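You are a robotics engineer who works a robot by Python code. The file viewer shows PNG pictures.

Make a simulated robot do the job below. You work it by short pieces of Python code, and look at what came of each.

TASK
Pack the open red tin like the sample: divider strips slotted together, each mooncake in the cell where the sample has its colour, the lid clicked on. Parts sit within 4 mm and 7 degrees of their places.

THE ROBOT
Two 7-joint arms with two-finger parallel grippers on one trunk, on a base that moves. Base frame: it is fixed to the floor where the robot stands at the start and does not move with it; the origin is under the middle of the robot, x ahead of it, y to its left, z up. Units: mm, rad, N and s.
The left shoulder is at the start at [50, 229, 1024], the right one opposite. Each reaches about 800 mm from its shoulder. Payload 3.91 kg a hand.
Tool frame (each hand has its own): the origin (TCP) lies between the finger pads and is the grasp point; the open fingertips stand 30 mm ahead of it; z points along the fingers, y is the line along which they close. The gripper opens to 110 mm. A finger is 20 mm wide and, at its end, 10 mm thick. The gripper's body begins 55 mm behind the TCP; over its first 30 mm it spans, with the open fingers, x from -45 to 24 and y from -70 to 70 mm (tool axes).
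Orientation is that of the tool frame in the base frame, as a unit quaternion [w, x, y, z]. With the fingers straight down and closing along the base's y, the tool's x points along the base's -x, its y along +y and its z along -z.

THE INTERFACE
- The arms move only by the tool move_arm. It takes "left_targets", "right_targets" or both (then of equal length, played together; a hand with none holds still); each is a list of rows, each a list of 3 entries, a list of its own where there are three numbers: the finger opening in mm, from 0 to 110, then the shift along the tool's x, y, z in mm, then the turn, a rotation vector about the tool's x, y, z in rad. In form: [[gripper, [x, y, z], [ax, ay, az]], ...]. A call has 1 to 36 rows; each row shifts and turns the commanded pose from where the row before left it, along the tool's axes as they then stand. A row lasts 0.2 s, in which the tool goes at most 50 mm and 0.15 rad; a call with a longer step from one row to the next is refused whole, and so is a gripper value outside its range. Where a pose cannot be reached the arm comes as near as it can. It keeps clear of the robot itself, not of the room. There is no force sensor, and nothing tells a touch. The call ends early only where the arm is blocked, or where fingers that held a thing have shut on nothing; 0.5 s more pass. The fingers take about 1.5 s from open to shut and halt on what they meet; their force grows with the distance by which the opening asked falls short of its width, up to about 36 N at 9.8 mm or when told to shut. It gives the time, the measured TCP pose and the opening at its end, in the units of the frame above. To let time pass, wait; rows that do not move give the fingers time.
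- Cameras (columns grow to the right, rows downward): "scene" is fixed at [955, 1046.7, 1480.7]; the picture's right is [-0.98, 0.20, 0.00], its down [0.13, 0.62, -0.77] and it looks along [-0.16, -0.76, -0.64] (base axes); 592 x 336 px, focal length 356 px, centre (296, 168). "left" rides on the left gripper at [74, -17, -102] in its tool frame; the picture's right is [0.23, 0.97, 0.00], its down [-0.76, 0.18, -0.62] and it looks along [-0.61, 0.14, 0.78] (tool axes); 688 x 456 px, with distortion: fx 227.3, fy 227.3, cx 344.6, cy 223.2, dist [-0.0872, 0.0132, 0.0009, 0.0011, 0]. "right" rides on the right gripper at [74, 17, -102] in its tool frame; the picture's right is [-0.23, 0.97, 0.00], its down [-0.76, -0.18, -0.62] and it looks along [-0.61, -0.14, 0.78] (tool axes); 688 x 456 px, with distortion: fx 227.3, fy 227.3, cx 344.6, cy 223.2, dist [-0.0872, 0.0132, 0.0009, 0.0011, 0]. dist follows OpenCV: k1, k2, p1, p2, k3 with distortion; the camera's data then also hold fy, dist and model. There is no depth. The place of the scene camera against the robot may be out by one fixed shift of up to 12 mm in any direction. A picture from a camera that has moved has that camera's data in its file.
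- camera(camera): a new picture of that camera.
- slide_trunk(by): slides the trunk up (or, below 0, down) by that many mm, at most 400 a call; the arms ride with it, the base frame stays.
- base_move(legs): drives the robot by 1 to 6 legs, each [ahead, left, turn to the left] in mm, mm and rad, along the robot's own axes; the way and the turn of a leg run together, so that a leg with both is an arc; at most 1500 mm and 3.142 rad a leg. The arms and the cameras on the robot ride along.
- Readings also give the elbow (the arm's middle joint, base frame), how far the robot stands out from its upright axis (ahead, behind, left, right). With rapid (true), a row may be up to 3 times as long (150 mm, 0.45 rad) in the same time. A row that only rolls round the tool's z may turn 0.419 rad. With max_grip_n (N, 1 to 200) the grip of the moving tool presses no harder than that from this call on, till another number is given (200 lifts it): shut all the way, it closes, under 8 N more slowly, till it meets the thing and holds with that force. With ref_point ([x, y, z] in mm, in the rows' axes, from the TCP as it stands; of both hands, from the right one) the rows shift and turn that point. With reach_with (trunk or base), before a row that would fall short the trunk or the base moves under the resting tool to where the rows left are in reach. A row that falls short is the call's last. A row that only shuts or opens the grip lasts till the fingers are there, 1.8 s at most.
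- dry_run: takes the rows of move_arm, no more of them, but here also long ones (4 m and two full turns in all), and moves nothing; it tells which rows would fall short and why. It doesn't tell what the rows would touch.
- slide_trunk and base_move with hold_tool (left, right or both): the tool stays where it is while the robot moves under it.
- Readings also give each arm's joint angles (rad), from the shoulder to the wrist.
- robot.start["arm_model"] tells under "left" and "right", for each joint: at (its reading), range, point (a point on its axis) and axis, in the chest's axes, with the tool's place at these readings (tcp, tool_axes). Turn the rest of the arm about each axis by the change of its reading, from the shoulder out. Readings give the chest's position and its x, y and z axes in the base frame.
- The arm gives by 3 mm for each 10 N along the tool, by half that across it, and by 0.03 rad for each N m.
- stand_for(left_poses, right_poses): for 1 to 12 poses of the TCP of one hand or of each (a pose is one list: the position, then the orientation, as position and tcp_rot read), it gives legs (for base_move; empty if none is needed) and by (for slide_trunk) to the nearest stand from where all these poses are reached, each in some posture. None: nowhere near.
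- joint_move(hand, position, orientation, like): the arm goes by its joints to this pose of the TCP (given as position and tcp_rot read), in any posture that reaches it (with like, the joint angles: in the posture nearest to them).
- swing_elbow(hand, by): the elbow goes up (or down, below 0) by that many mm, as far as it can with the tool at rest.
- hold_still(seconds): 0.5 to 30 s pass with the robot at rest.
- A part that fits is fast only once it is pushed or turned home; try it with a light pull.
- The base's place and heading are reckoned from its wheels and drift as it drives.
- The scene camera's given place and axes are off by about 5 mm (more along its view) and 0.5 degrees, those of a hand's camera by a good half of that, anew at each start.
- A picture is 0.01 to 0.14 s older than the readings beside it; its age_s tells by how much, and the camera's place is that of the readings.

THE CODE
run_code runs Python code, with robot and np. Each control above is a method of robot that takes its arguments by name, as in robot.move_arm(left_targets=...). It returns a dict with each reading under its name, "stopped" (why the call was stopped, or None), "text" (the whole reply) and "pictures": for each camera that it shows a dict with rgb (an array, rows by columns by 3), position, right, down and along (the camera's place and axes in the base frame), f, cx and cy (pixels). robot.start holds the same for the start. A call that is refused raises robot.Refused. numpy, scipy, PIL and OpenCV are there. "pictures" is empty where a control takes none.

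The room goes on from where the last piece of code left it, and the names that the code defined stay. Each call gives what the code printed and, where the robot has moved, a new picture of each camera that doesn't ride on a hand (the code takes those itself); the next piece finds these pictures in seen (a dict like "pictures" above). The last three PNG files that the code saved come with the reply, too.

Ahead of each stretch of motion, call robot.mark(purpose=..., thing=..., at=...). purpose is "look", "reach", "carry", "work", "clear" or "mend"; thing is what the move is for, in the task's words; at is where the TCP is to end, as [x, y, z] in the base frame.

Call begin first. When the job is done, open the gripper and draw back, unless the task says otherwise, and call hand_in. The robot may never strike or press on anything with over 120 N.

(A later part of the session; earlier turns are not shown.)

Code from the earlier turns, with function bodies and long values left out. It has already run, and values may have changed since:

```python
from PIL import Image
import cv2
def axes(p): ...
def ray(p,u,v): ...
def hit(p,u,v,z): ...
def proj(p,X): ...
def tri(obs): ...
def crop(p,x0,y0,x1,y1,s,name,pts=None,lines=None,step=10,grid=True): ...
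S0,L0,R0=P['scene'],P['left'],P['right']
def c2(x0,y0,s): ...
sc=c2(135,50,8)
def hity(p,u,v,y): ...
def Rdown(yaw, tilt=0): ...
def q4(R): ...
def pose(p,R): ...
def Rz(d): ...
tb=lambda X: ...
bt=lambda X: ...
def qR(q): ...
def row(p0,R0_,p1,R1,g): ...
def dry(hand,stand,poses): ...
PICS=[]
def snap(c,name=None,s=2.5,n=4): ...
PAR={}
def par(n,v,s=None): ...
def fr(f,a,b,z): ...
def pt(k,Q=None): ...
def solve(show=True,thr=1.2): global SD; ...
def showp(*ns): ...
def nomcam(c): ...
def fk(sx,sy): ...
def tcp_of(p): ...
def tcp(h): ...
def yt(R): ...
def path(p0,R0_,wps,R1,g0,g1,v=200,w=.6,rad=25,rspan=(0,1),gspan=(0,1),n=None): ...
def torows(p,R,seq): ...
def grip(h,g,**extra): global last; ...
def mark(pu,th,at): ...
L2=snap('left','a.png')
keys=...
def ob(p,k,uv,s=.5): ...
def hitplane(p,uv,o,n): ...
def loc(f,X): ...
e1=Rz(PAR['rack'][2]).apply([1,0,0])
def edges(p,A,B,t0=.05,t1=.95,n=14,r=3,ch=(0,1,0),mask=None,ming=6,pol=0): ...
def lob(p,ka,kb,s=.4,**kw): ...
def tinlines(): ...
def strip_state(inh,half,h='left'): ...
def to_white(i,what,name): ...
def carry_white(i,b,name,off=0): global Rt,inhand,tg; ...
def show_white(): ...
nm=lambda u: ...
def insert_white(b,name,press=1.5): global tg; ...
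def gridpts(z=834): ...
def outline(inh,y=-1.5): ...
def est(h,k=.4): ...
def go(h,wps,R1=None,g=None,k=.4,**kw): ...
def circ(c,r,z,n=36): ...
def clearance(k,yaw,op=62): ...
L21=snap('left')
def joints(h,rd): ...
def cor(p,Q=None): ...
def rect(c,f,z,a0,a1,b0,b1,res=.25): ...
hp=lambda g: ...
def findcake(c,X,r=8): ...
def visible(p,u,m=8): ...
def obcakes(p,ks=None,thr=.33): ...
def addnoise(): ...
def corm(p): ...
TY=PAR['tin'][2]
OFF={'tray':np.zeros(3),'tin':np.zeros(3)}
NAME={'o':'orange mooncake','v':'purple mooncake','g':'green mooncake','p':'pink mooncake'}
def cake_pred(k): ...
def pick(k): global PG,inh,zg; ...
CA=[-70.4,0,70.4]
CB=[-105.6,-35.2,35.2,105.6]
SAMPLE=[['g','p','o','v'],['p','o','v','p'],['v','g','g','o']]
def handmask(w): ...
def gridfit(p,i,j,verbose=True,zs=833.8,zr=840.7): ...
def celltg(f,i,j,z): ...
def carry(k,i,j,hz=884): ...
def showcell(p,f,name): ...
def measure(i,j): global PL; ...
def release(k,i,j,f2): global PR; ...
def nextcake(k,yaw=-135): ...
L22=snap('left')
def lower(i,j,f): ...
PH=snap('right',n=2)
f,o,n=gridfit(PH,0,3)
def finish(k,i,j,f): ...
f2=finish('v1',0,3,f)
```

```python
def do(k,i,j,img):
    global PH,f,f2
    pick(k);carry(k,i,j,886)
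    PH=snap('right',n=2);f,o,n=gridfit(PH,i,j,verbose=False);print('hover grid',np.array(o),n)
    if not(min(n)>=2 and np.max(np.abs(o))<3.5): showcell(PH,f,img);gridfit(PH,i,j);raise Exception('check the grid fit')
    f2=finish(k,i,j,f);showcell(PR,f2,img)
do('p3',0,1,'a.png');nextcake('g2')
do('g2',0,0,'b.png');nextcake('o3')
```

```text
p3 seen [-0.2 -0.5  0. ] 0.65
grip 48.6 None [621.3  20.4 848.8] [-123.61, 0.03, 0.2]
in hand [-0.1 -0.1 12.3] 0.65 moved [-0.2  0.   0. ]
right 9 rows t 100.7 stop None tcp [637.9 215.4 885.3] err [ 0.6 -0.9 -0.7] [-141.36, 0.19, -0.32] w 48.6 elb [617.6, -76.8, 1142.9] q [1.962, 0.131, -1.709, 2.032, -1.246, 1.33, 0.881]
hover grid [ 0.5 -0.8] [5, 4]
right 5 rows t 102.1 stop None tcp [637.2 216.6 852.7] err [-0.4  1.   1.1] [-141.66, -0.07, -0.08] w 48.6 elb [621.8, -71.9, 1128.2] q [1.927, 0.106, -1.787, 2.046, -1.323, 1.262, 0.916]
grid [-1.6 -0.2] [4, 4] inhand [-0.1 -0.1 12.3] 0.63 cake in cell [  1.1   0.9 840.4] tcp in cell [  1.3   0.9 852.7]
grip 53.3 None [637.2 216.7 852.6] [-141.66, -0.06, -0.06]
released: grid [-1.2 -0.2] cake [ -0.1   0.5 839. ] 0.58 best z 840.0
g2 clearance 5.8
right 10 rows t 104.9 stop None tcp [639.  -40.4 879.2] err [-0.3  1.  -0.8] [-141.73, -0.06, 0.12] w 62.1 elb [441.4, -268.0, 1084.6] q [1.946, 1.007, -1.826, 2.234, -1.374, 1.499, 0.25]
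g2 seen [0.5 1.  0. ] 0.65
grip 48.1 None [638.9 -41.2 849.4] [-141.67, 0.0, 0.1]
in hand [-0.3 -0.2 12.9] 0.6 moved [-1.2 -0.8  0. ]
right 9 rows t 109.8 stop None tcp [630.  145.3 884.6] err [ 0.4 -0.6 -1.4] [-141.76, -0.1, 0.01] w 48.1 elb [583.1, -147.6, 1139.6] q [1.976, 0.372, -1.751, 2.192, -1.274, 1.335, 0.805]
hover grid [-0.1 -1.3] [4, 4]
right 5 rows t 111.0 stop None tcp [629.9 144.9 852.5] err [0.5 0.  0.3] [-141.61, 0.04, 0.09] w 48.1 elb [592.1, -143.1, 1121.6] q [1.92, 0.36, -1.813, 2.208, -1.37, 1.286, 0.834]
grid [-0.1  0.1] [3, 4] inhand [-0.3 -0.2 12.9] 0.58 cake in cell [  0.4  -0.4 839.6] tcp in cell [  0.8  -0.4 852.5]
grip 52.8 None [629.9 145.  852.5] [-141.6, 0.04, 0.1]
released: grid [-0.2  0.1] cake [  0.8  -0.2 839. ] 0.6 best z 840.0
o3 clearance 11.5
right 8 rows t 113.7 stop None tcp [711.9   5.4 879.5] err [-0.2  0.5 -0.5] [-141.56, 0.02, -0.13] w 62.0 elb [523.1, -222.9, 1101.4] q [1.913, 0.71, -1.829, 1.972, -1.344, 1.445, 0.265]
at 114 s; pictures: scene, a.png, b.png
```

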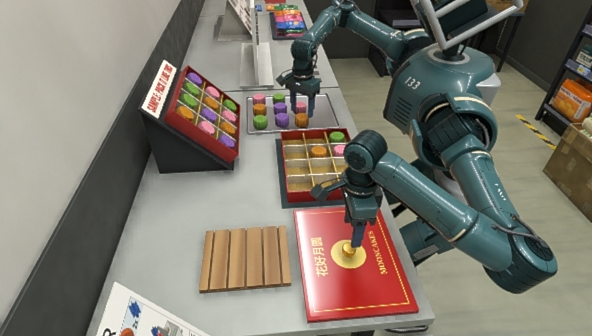

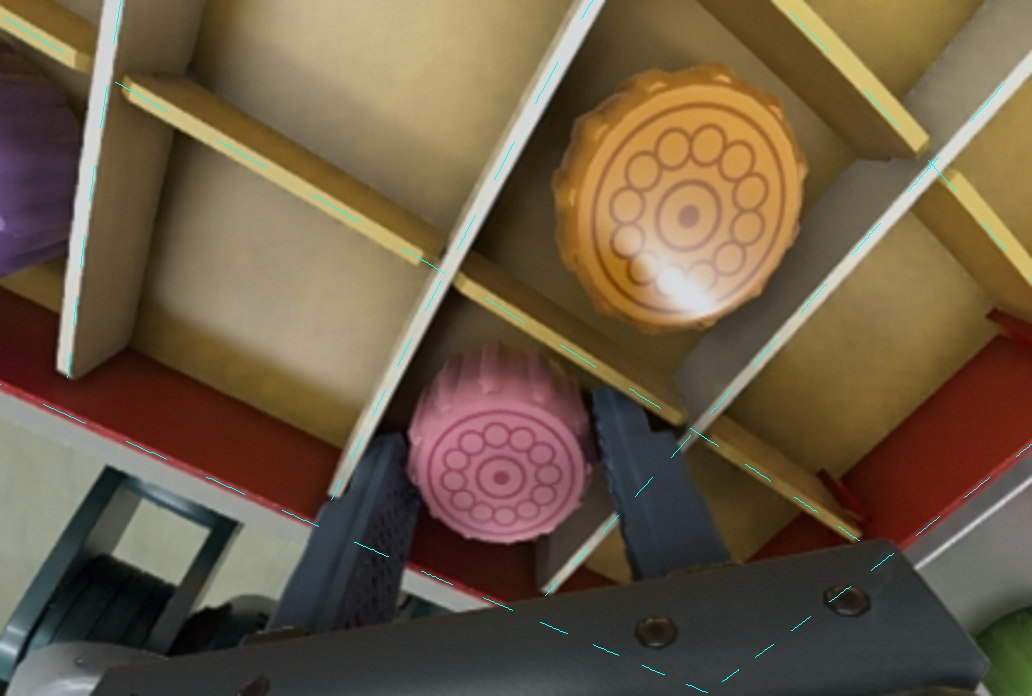

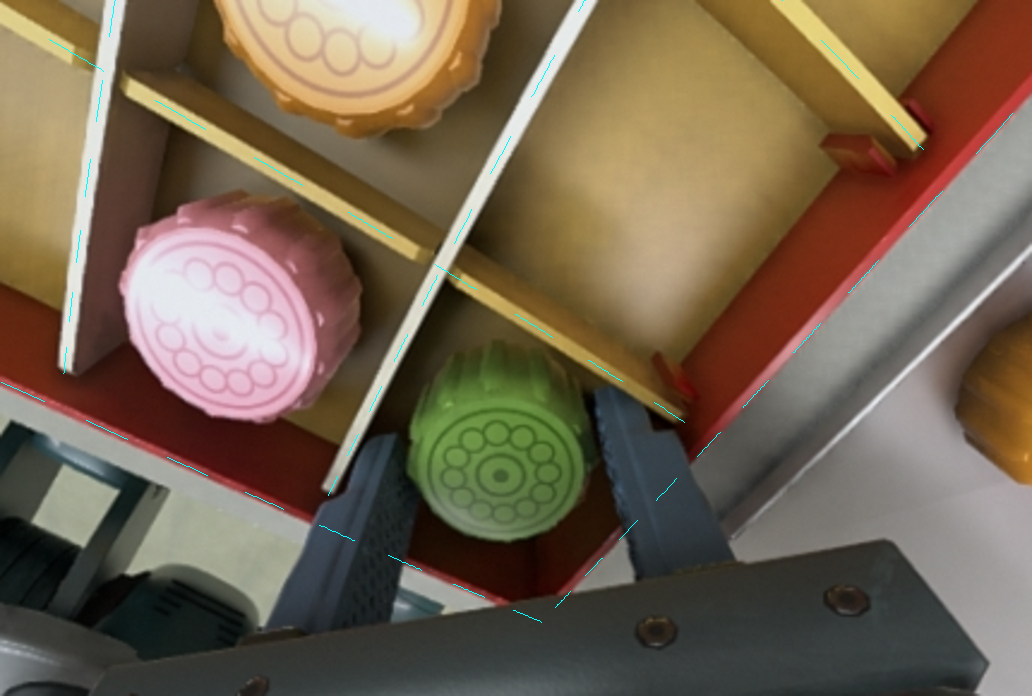

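```python
do('o3',0,2,'a.png');nextcake('p2')
do('p2',1,3,'b.png');nextcake('v2')
do('v2',1,2,'c.png');nextcake('p1')
```

```text
o3 seen [-1.  0.  0.] 0.65
grip 48.2 None [710.2   4.5 849.4] [-141.7, -0.12, -0.06]
in hand [-0.6 -0.3 12.9] 0.61 moved [-1.5 -0.5  0. ]
right 11 rows t 119.0 stop None tcp [646.3 283.8 885.6] err [ 0.5 -1.5 -0.4] [-141.63, -0.16, -0.17] w 48.2 elb [628.2, -11.8, 1144.0] q [1.977, -0.099, -1.695, 1.831, -1.21, 1.323, 0.913]
hover grid [ 0.  -0.6] [5, 5]
right 5 rows t 120.3 stop None tcp [645.7 285.8 853. ] err [0.  1.  0.7] [-141.56, 0.03, 0.19] w 48.2 elb [636.6, -3.0, 1125.5] q [1.93, -0.117, -1.761, 1.85, -1.278, 1.257, 0.939]
grid [0.2 0.4] [4, 4] inhand [-0.6 -0.3 12.9] 0.62 cake in cell [ -0.6   0.3 840. ] tcp in cell [  0.    0.5 853. ]
grip 53.1 None [645.7 285.8 852.9] [-141.55, 0.04, 0.2]
released: grid [0.  0.6] cake [ -0.3   0.5 839. ] 0.62 best z 840.0
p2 clearance 17.6
right 13 rows t 123.9 stop None tcp [701.5 -76.4 878.6] err [ 1.3 -0.1 -1.4] [-141.56, -0.01, -0.03] w 61.5 elb [462.1, -259.3, 1086.8] q [1.922, 0.934, -1.857, 1.965, -1.379, 1.491, 0.047]
p2 seen [1.2 0.  0. ] 0.66
grip 48.0 None [701.1 -76.1 848.7] [-141.63, -0.0, 0.08]
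in hand [-1.2 -0.3 12.2] 0.63 moved [-1.5 -0.2  0. ]
right 15 rows t 130.1 stop None tcp [723.5 347.7 886.5] err [-0.5  0.7  0.5] [-141.61, 0.1, 0.13] w 48.0 elb [641.2, 57.9, 1117.6] q [1.908, -0.33, -1.71, 1.347, -1.201, 1.407, 0.677]
hover grid [ 0.8 -0.5] [3, 4]
right 5 rows t 131.5 stop None tcp [726.4 346.6 851.4] err [ 1.8  0.1 -0.1] [-141.62, -0.02, 0.08] w 48.0 elb [644.8, 61.5, 1099.6] q [1.852, -0.34, -1.77, 1.358, -1.243, 1.349, 0.688]
grid [1.2 0.3] [2, 3] inhand [-1.2 -0.3 12.2] 0.61 cake in cell [  0.2  -0.5 839.2] tcp in cell [  1.3   0.1 851.4]
grip 53.2 None [726.4 346.7 851.3] [-141.62, -0.02, 0.09]
released: grid [1.4 0.2] cake [  0.3  -0.2 839. ] 0.62 best z 839.0
v2 clearance 16.4
right 14 rows t 135.2 stop None tcp [774.  -84.1 880.7] err [ 2.1 -0.7  0.7] [-141.65, 0.22, 0.09] w 62.5 elb [512.3, -233.6, 1090.7] q [1.881, 0.752, -1.859, 1.651, -1.347, 1.482, -0.089]
v2 seen [ 1.2 -1.2  0. ] 0.65
grip 47.6 None [772.2 -84.1 847.7] [-141.23, -0.19, -0.4]
in hand [-0.7  0.  11.2] 0.63 moved [-1.5  0.   0. ]
right 13 rows t 141.0 stop None tcp [714.4 277.9 886.9] err [-1.5  1.1  0.9] [-141.38, 0.0, -0.02] w 47.6 elb [637.2, -8.9, 1125.4] q [1.923, -0.103, -1.728, 1.604, -1.22, 1.377, 0.691]
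hover grid [-1.   0.1] [5, 5]
right 5 rows t 142.3 stop None tcp [714.8 276.1 850.9] err [-0.4 -0.9  0.5] [-141.82, 0.12, -0.14] w 47.6 elb [644.0, -7.7, 1108.8] q [1.869, -0.112, -1.787, 1.62, -1.276, 1.316, 0.717]
grid [-0.1 -0.3] [4, 4] inhand [-0.7  0.  11.2] 0.63 cake in cell [ -0.8  -0.8 839.8] tcp in cell [ -0.2  -0.3 850.9]
grip 52.5 None [714.7 276.2 850.9] [-141.8, 0.11, -0.15]
released: grid [-0.3 -0.2] cake [ -0.9  -0.9 839. ] 0.61 best z 840.0
p1 clearance 19.0
right 15 rows t 146.4 stop None tcp [ 840.1 -166.1  879.5] err [ 0.9 -0.8 -0.5] [-141.7, -0.12, 0.08] w 61.9 elb [542.4, -210.2, 1077.1] q [1.803, 0.646, -1.843, 1.173, -1.349, 1.522, -0.45]
at 146 s; pictures: scene, a.png, b.png, c.png
```

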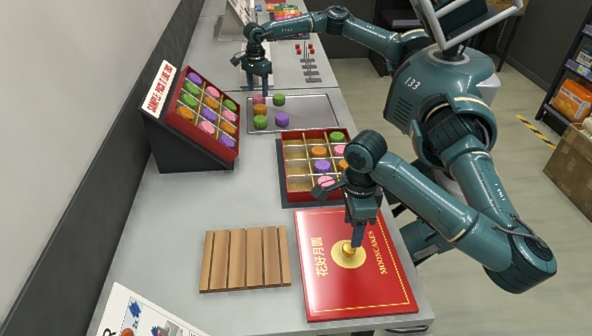

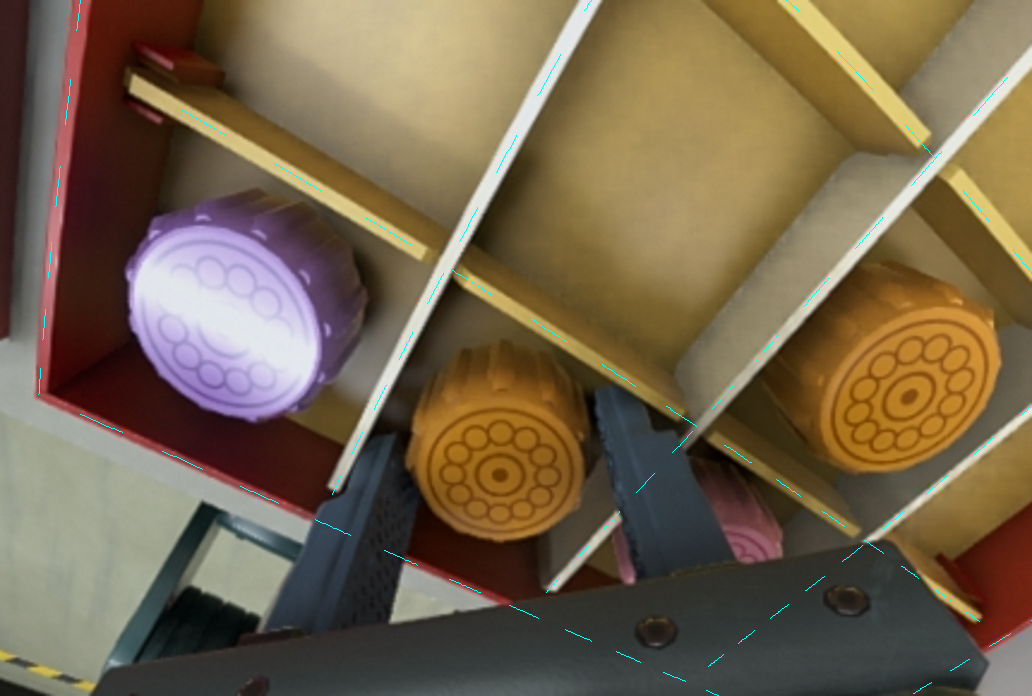

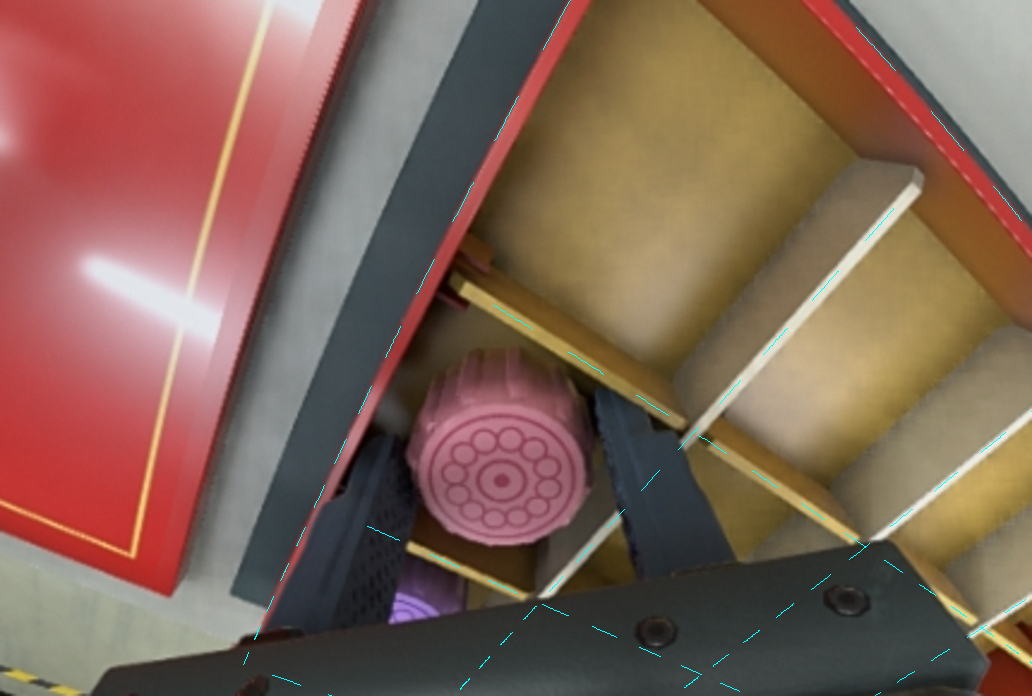

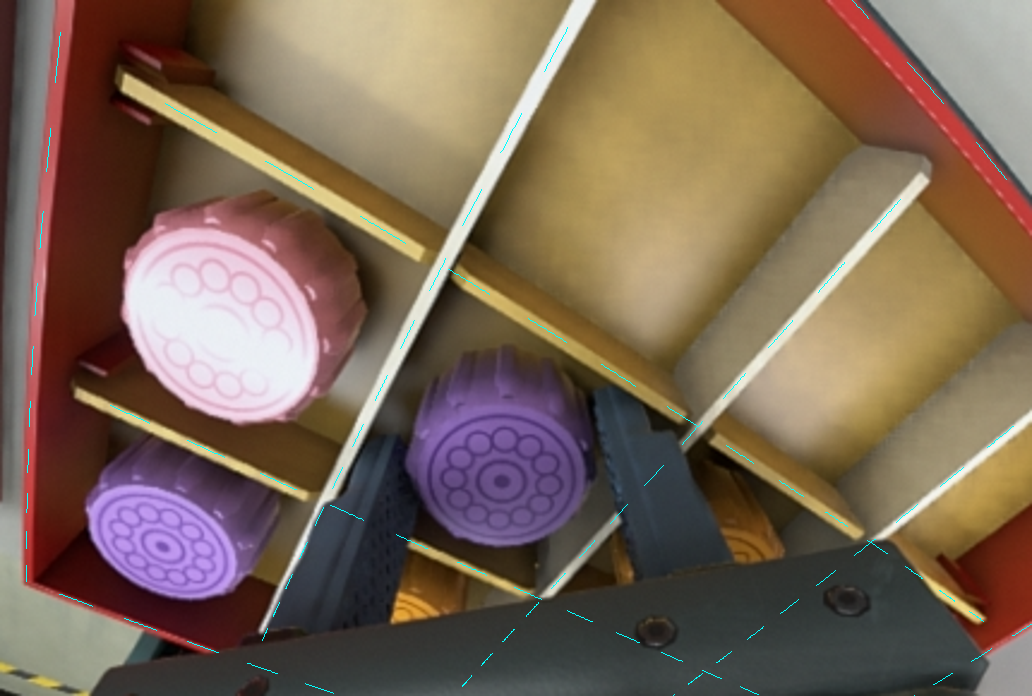

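```python
e2=Rz(TY).apply([0,1,0]);o_=fr(PAR['tin'],0,-5,0)
lo,hi=[loc(PAR['tin'],hitplane(cor(S0),sc(*v),o_,e2)) for v in[(828,835),(307,476)]];sl=(hi[2]-lo[2])/(hi[0]-lo[0]);print(lo,hi,sl,'sample z under camera',lo[2]+(266-lo[0])*sl)
assert lo[2]+(266-lo[0])*sl<905
do('p1',1,0,'a.png');nextcake('g1')
do('g1',2,1,'b.png');nextcake('v3')
do('v3',2,0,'c.png');nextcake('o2')
```

```text
[235.9  -5.  862.6] [ 384.9   -5.  1016. ] 1.0295879634438767 sample z under camera 893.612798474716
p1 seen [-1.5  0.8  0. ] 0.64
grip 48.3 None [ 837.7 -164.6  847.4] [-141.81, -0.0, 0.14]
in hand [-0.5 -0.1 10.9] 0.65 moved [-0.5 -0.2  0. ]
right 13 rows t 151.8 stop None tcp [699.1 139.  885.9] err [-0.1  2.1 -0.1] [-141.27, 0.03, -0.12] w 48.1 elb [592.5, -138.8, 1129.2] q [1.944, 0.34, -1.784, 1.944, -1.265, 1.372, 0.583]
hover grid [-0.1  1.2] [4, 4]
right 5 rows t 153.2 stop None tcp [699.9 136.3 851.8] err [ 0.6 -1.5  1.6] [-141.76, 0.15, -0.03] w 48.1 elb [599.3, -137.3, 1112.3] q [1.883, 0.333, -1.838, 1.958, -1.347, 1.316, 0.613]
grid [ 0.2 -1.5] [3, 4] inhand [-0.3  0.  10.9] 0.62 cake in cell [  0.5   0.4 840.9] tcp in cell [  0.7   0.6 851.8]
grip 52.7 None [700.  136.4 851.8] [-141.77, 0.15, -0.02]
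released: grid [-0.2 -1.3] cake [ -0.2  -0.3 839. ] 0.56 best z 840.0
g1 clearance 74.3
right 11 rows t 156.3 stop None tcp [ 765.3 -155.9  879.2] err [ 1.  -2.  -0.8] [-141.73, -0.13, 0.13] w 62.4 elb [477.4, -254.0, 1083.3] q [1.876, 0.881, -1.866, 1.59, -1.379, 1.51, -0.272]
g1 seen [ 1. -1.  0.] 0.64
grip 47.9 None [ 765.  -155.   848.4] [-141.72, -0.11, 0.18]
in hand [-0.5 -0.2 11.9] 0.61 moved [-0.8 -0.2  0. ]
right 13 rows t 161.8 stop None tcp [776.2 198.2 887.3] err [-1.2 -1.1  1.3] [-141.67, -0.09, 0.05] w 47.9 elb [631.4, -62.0, 1118.6] q [1.892, 0.066, -1.782, 1.527, -1.239, 1.405, 0.454]
hover grid [-0.4 -0.8] [4, 3]
right 5 rows t 163.1 stop None tcp [776.1 199.2 851.3] err [-0.8  0.5  0.1] [-141.36, 0.25, -0.12] w 47.9 elb [635.8, -59.8, 1101.1] q [1.834, 0.058, -1.824, 1.534, -1.29, 1.351, 0.459]
grid [-0.6 -0.2] [3, 2] inhand [-0.5 -0.2 11.9] 0.61 cake in cell [ -0.7   0.3 839.4] tcp in cell [ -0.2   0.5 851.3]
grip 53.1 None [776.2 199.  851.3] [-141.37, 0.25, -0.1]
released: grid [-0.6 -0.1] cake [ -1.   -0.1 839. ] 0.6 best z 840.0
v3 clearance 25.3
right 9 rows t 166.0 stop None tcp [781.1 -10.6 880. ] err [1.1 0.7 0. ] [-141.36, 0.05, 0.13] w 62.1 elb [546.7, -200.5, 1103.6] q [1.883, 0.597, -1.85, 1.674, -1.321, 1.445, 0.075]
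v3 seen [0.  2.5 0. ] 0.64
grip 47.6 None [780.6  -9.4 847.2] [-141.44, 0.11, 0.11]
in hand [-0.8  0.  10.7] 0.63 moved [ 0. -1.  0.]
right 8 rows t 170.6 stop None tcp [769.4 128.6 886. ] err [ 0.4 -0.5 -0. ] [-141.35, 0.11, 0.13] w 47.6 elb [605.8, -121.5, 1116.6] q [1.888, 0.278, -1.792, 1.667, -1.276, 1.415, 0.382]
hover grid [0.2 0.2] [3, 2]
right 5 rows t 171.9 stop None tcp [768.9 129.2 850.4] err [-0.4 -0.2  0.4] [-141.87, 0.01, 0.09] w 47.6 elb [610.2, -119.5, 1098.1] q [1.831, 0.269, -1.833, 1.677, -1.335, 1.358, 0.408]
grid [-1.  -0.5] [2, 2] inhand [-0.8  0.  10.7] 0.62 cake in cell [  0.5   0.1 839.7] tcp in cell [  1.    0.7 850.4]
grip 52.5 None [769.6 128.8 848.4] [-141.91, -0.2, -0.16]
released: grid [ 0.1 -1.4] cake [ -0.1   0.5 839. ] 0.63 best z 839.0
o2 clearance 25.0
right 10 rows t 174.9 stop None tcp [846.7 -87.9 879.7] err [ 0.2  0.5 -0.3] [-141.78, -0.18, -0.06] w 61.7 elb [565.7, -189.9, 1090.5] q [1.827, 0.543, -1.859, 1.276, -1.319, 1.492, -0.251]
at 175 s; pictures: scene, a.png, b.png, c.png
```

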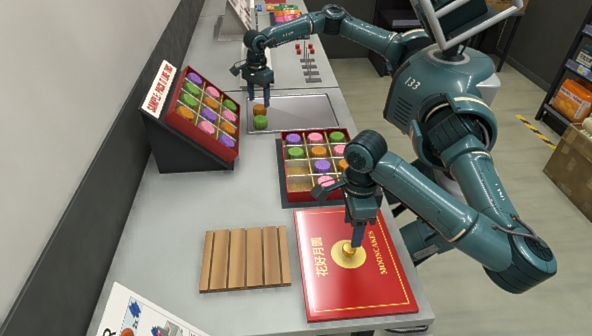

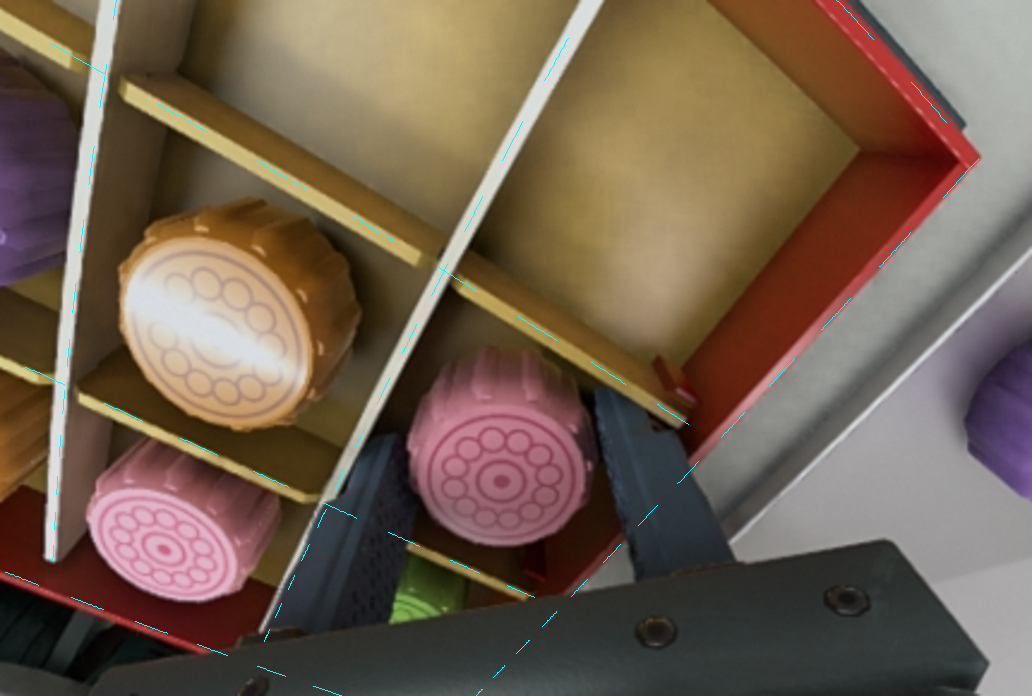

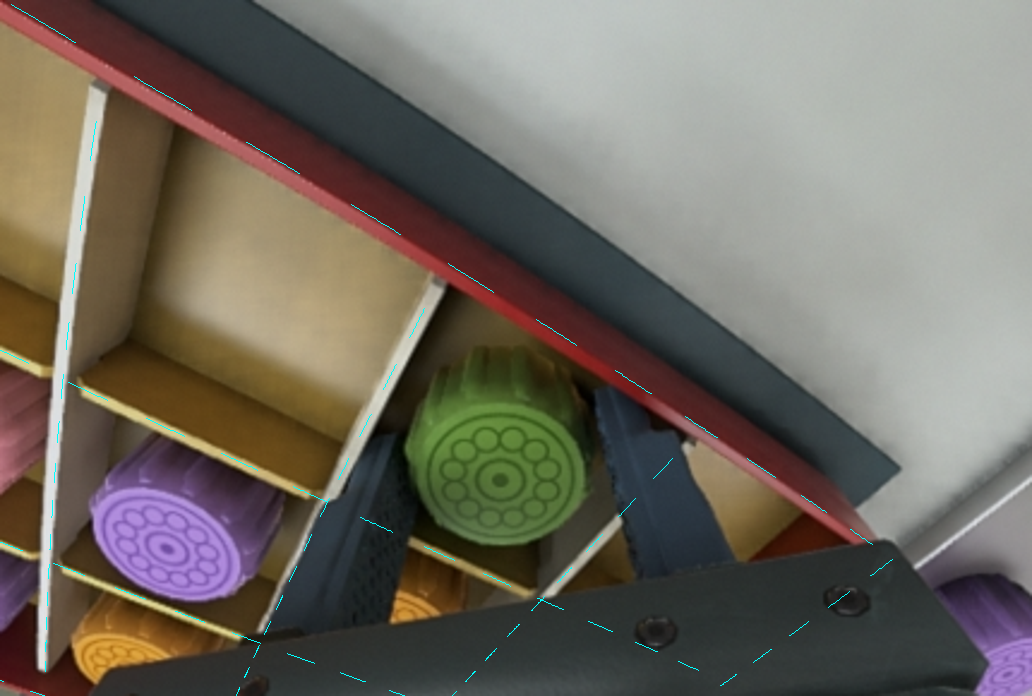

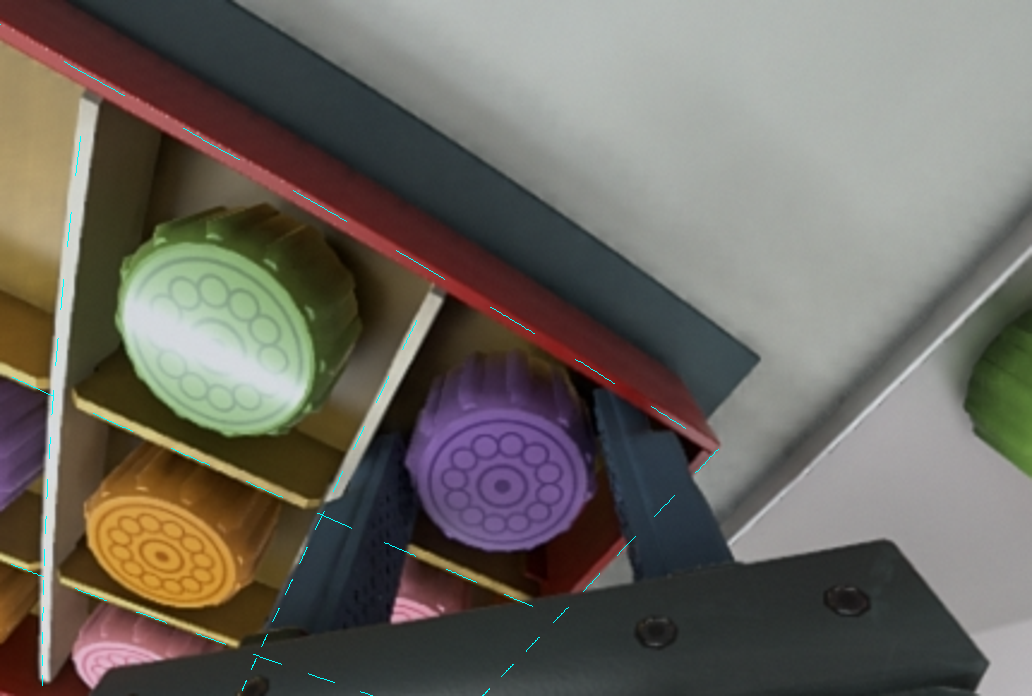

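```python
do('o2',2,3,'a.png');nextcake('g3')
do('g3',2,2,'b.png')
p,R=est('right');tg=fr(PAR['tin'],95,-290,925)
mark('clear','green mooncake',tg)
go('right',[[p[0],p[1],920],tg],Rdown(TY-185),v=200,rad=35,rspan=(.17,1))
R30=snap('right');crop(cor(R30),0,0,300,330,4,'c.png',pts=[fr(PAR['tin'],a,b,839.5) for a in CA for b in CB]+gridpts(),step=20)
```

```text
o2 seen [ 0.5 -0.8  0. ] 0.64
grip 47.7 None [846.  -89.5 849. ] [-141.42, 0.07, -0.29]
in hand [-1.   0.  12.5] 0.63 moved [-1.8 -1.   0. ]
right 15 rows t 180.6 stop None tcp [795.1 340.9 885. ] err [ 1.6  1.8 -1. ] [-141.59, -0.06, -0.22] w 47.7 elb [640.1, 83.9, 1096.9] q [1.852, -0.407, -1.749, 1.005, -1.194, 1.475, 0.421]
hover grid [1.5 1. ] [2, 2]
right 5 rows t 181.9 stop None tcp [794.5 339.3 853.4] err [-0.3 -0.5  1.6] [-141.61, 0.05, -0.04] w 47.7 elb [644.3, 80.2, 1080.8] q [1.798, -0.405, -1.792, 1.026, -1.225, 1.421, 0.435]
grid [ 0.2 -0.8] [1, 1] inhand [-0.8 -0.2 12.5] 0.63 cake in cell [ -0.4   0.4 840.9] tcp in cell [  0.3   0.9 853.4]
grip 52.7 None [794.5 339.3 853.4] [-141.6, 0.05, -0.03]
released: grid [-0.2 -0.8] cake [ -0.3   0.2 839. ] 0.62 best z 840.0
g3 clearance 99
right 12 rows t 185.4 stop None tcp [854.9 -10.2 880.2] err [-0.8 -0.7  0.2] [-141.55, 0.17, 0.14] w 62.0 elb [594.7, -155.3, 1092.0] q [1.819, 0.4, -1.833, 1.286, -1.304, 1.478, -0.103]
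g3 seen [-1.8 -0.8  0. ] 0.64
grip 47.9 None [853.  -11.4 846. ] [-141.63, 0.04, 0.13]
in hand [2.4 0.1 9.5] 0.63 moved [1.  0.2 0. ]
right 11 rows t 190.7 stop None tcp [785.  269.1 886.5] err [0.1 0.5 0.5] [-141.62, 0.05, 0.1] w 47.9 elb [645.3, 8.5, 1110.3] q [1.878, -0.152, -1.761, 1.323, -1.215, 1.424, 0.471]
hover grid [0.3 0.2] [4, 3]
right 5 rows t 192.0 stop None tcp [784.6 269.  850. ] err [-0.5  0.3  1.1] [-141.58, -0.01, 0.18] w 47.9 elb [650.5, 6.4, 1092.1] q [1.82, -0.159, -1.81, 1.335, -1.262, 1.365, 0.483]
grid [-0.5 -0.1] [3, 2] inhand [2.4 0.1 9.5] 0.62 cake in cell [  0.9   1.3 840.4] tcp in cell [ -0.8  -0.4 850. ]
grip 52.7 None [783.9 269.  849.9] [-141.62, -0.03, 0.09]
released: grid [-2.   0.4] cake [  0.2   0.  839. ] 0.59 best z 840.0
right 12 rows t 195.4 stop None tcp [774.  -55.7 925.9] err [0.3 0.6 0.9] [168.21, 0.0, -0.15] w 52.7 elb [521.0, -214.2, 1135.0] q [2.037, 0.672, -1.934, 1.641, -1.213, 1.492, 0.815]
at 195 s; pictures: scene, a.png, b.png, c.png
```

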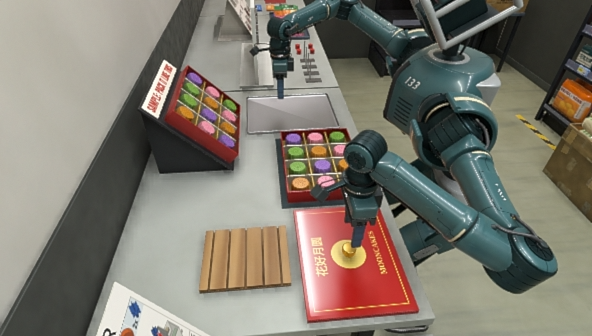

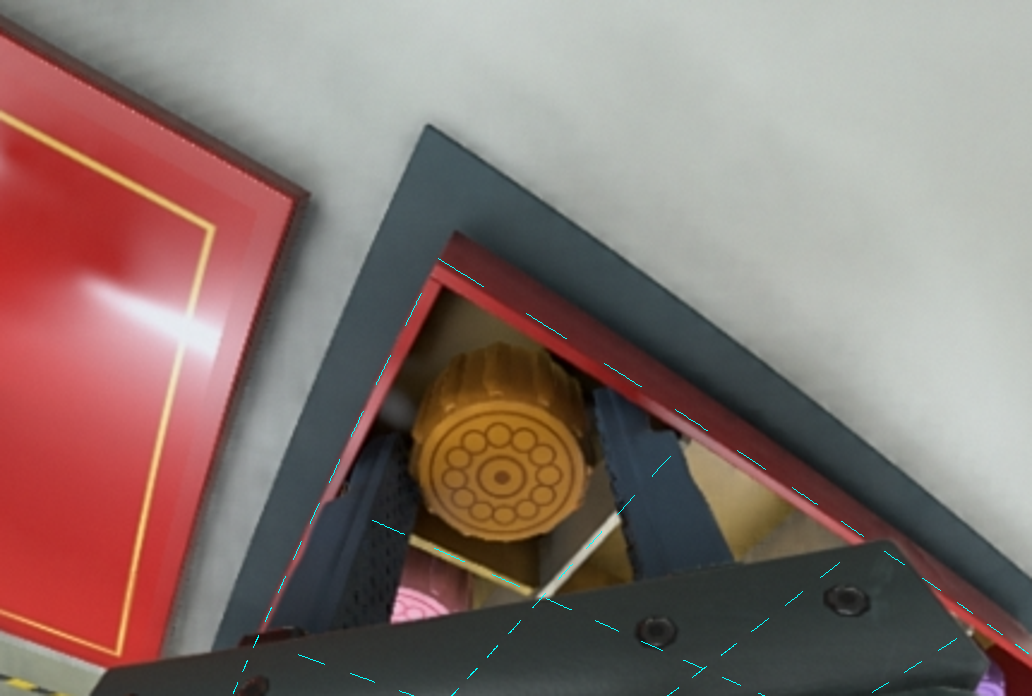

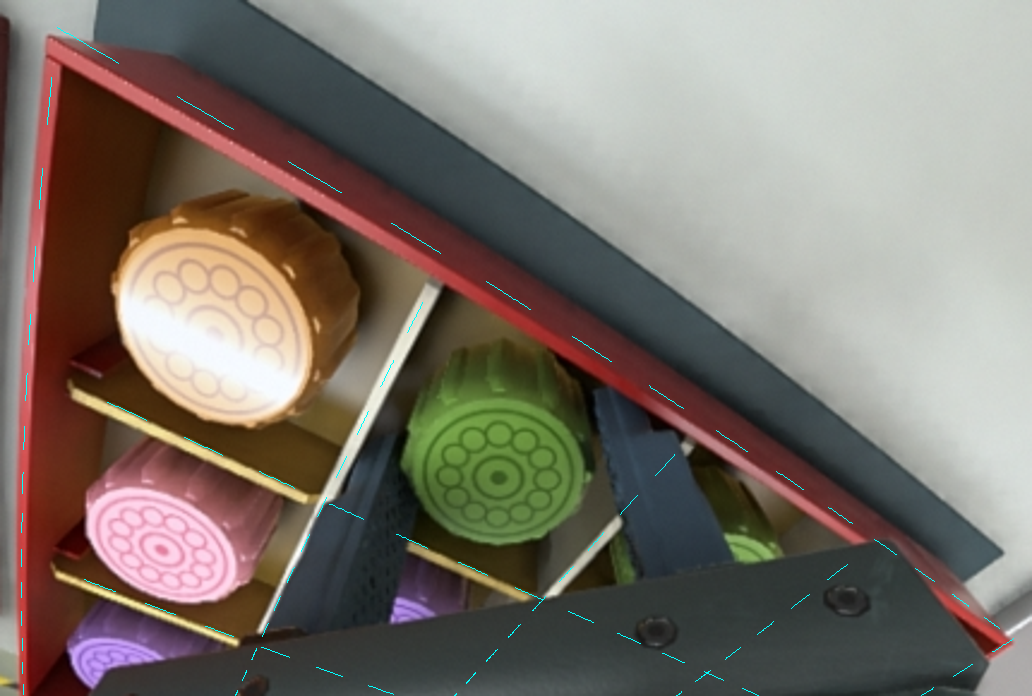

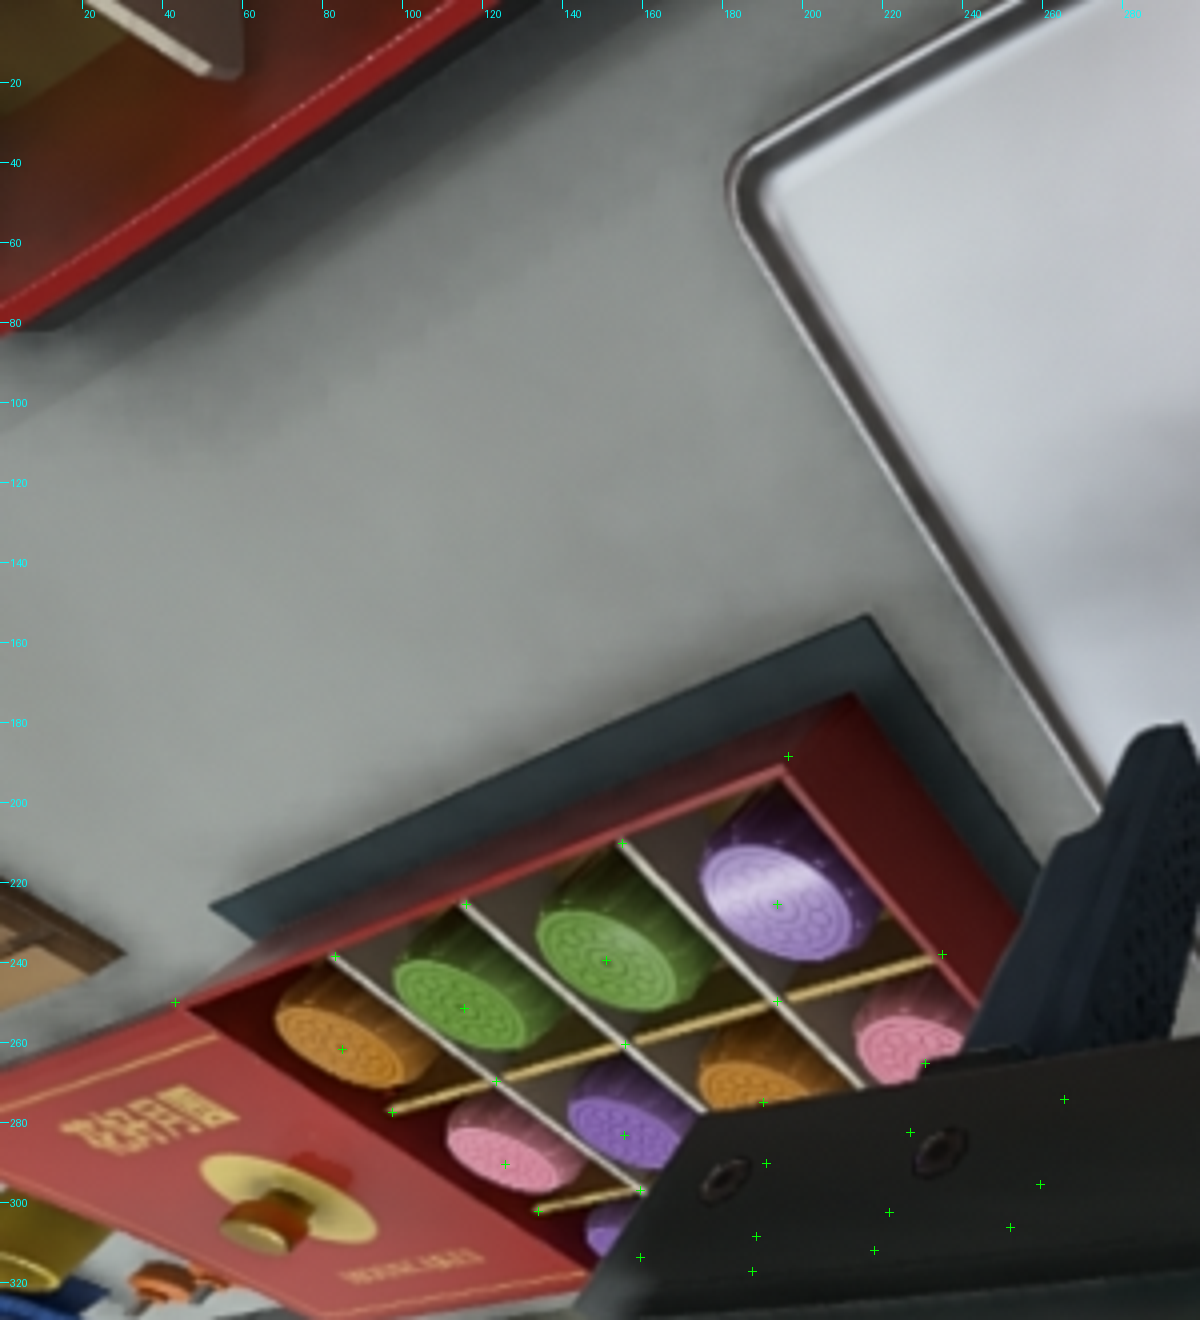

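```python
L30=snap('left');print(tcp_of(L30)[0],tcp_of(L21)[0],yt(tcp_of(L30)[1]))
for p in(L30,R30):
    c=cor(p)
    for i,a in enumerate(CA):
        for j,b in enumerate(CB):
            X=fr(PAR['tin'],a,b,839.5)
            if visible(p,proj(c,X)[0]): Y,s=findcake(c,X);print(p['cam'],i,j,SAMPLE[i][j],(loc(PAR['tin'],Y)-[a,b,0])[:2],round(s,2))
crop(cor(L30),430,20,688,310,4.5,'a.png',pts=[fr(PAR['tin'],a,b,839.5) for a in CA for b in CB]+gridpts()+[pt(('tintop',-1,1)),pt(('tintop',-1,-1))]+[pt(k) for k in keys if k[0].startswith('lid')],step=20)
ln=circ(PAR['lid'],16,838)+circ(PAR['lid'],16,826)+circ(PAR['lid'],11,812)
ims=[]
for p,box in((L2,(545,210,605,260)),(L30,(314,128,374,178)),(R30,(40,275,100,325))):
    crop(cor(p),*box,9,'t.png',lines=ln);ims.append(np.array(Image.open('t.png')))
Image.fromarray(np.hstack(ims)).save('b.png')
B_=c2(420,15,7)
for v in[(1171,234),(1277,235)]: print(loc(PAR['lid'],hitplane(cor(L2),B_(*v),pt(('lidtop',1,-1)),e1)))
Image.fromarray(np.clip(128+2*(L30['rgb'].astype(int)-L21['rgb']),0,255).astype(np.uint8)[:320]).resize((1376,640)).save('c.png')
```

```text
[733.3 568.3 914.2] [733.3 568.7 914.1] [173.39, 0.05, -0.13]
left 0 0 g [ 4.6 -0.7] 0.12
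left 0 1 p [0.1 1. ] 0.31
left 0 2 o [-0.8  0.7] 0.4
left 0 3 v [-0.1  0.5] 0.47
left 1 1 o [-0.8  0.7] 0.46
left 1 2 v [-1.4 -0.9] 0.54
left 1 3 p [ 0.1 -0.5] 0.58
left 2 2 g [-0.3  0.5] 0.45
left 2 3 o [-0.7 -0.1] 0.62
right 1 3 p [6.  0.7] 0.12
right 2 0 v [-0.6  0.4] 0.27
right 2 1 g [-0.8  0.7] 0.33
right 2 2 g [0.6 1.3] 0.27
right 2 3 o [0.5 0.3] 0.23
[ 112.1 -147.7  798.8]
[ 112.1 -147.5  811.3]
at 195 s; pictures: t.png, b.png, c.png
```

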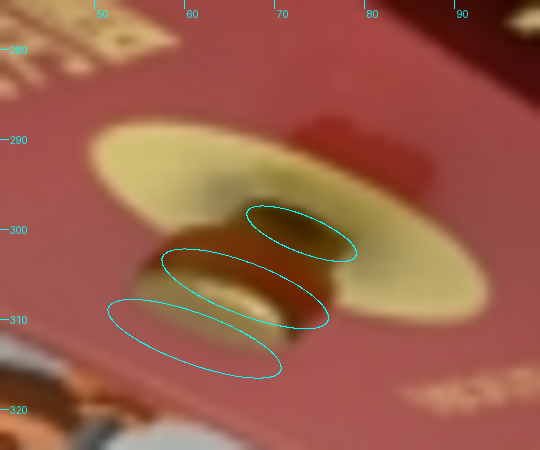

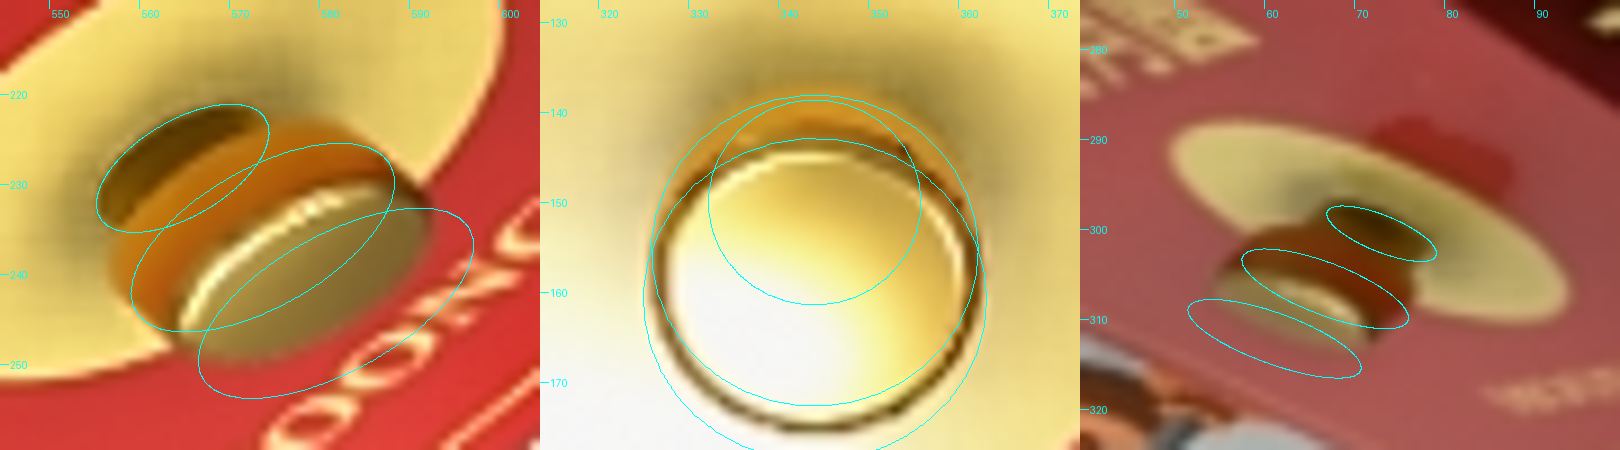

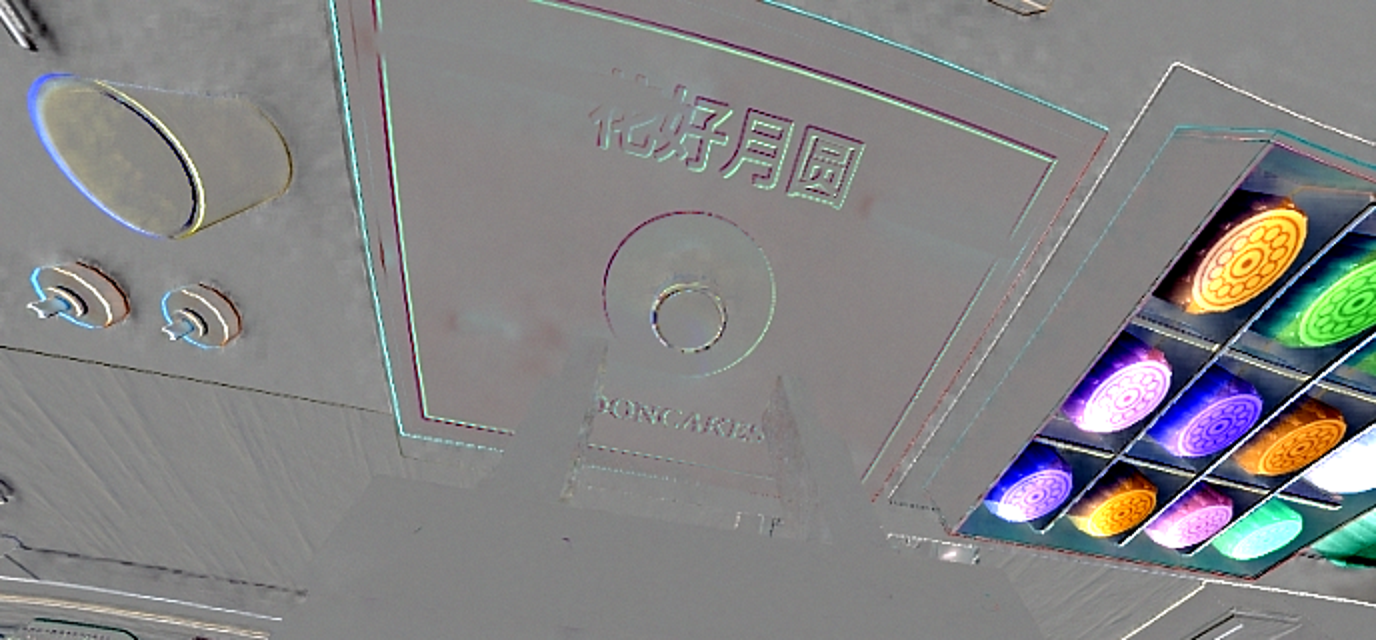

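```python
Image.open('a.png').save('c.png')
cand=[p for p in PICS if p['cam']=='right' and loc(PAR['tin'],tcp_of(p)[0])[1]>90]
print([(p['id'],np.round(loc(PAR['tin'],tcp_of(p)[0])).tolist()) for p in cand])
def tile(p,f,z,a,b,h=8,res=.08,c=None):
    im,_=rect(c or corm(p),f,z,a-h,a+h,b-h,b+h,res);im=np.ascontiguousarray(im[::-1,::-1]);n=im.shape[0]//2
    im=np.clip((im/255.)**.8*255,0,255).astype(np.uint8)
    for k in range(-h,h+1):
        x=int(round(n+k/res));L=6 if k%5==0 else 2;cv2.line(im,(x,n-L),(x,n+L),(0,255,255),1);cv2.line(im,(n-L,x),(n+L,x),(0,255,255),1)
    return im
rows_=[]
for p,s in[(cand[0],-1),(cand[2],-1),(cand[6],1),(cand[8],1),(L30,1)]:
    rows_.append(np.vstack([tile(p,PAR['tin'],840.7,s*108.1,143.3),tile(p,PAR['tin'],801,s*108.1,143.3),tile(p,PAR['lid'],812,s*112.1,-147.1),tile(p,PAR['lid'],812,s*95.95,-131.4)]))
Image.fromarray(np.hstack(rows_)).resize((1508,1206)).save('b.png')
```

```text
[(45, [-72.0, 107.0, 885.0]), (46, [-72.0, 105.0, 853.0]), (47, [-72.0, 105.0, 852.0]), (65, [-1.0, 106.0, 886.0]), (66, [2.0, 105.0, 851.0]), (67, [2.0, 105.0, 851.0]), (90, [71.0, 107.0, 885.0]), (91, [70.0, 105.0, 853.0]), (92, [70.0, 105.0, 853.0])]
at 195 s; pictures: c.png, b.png
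```

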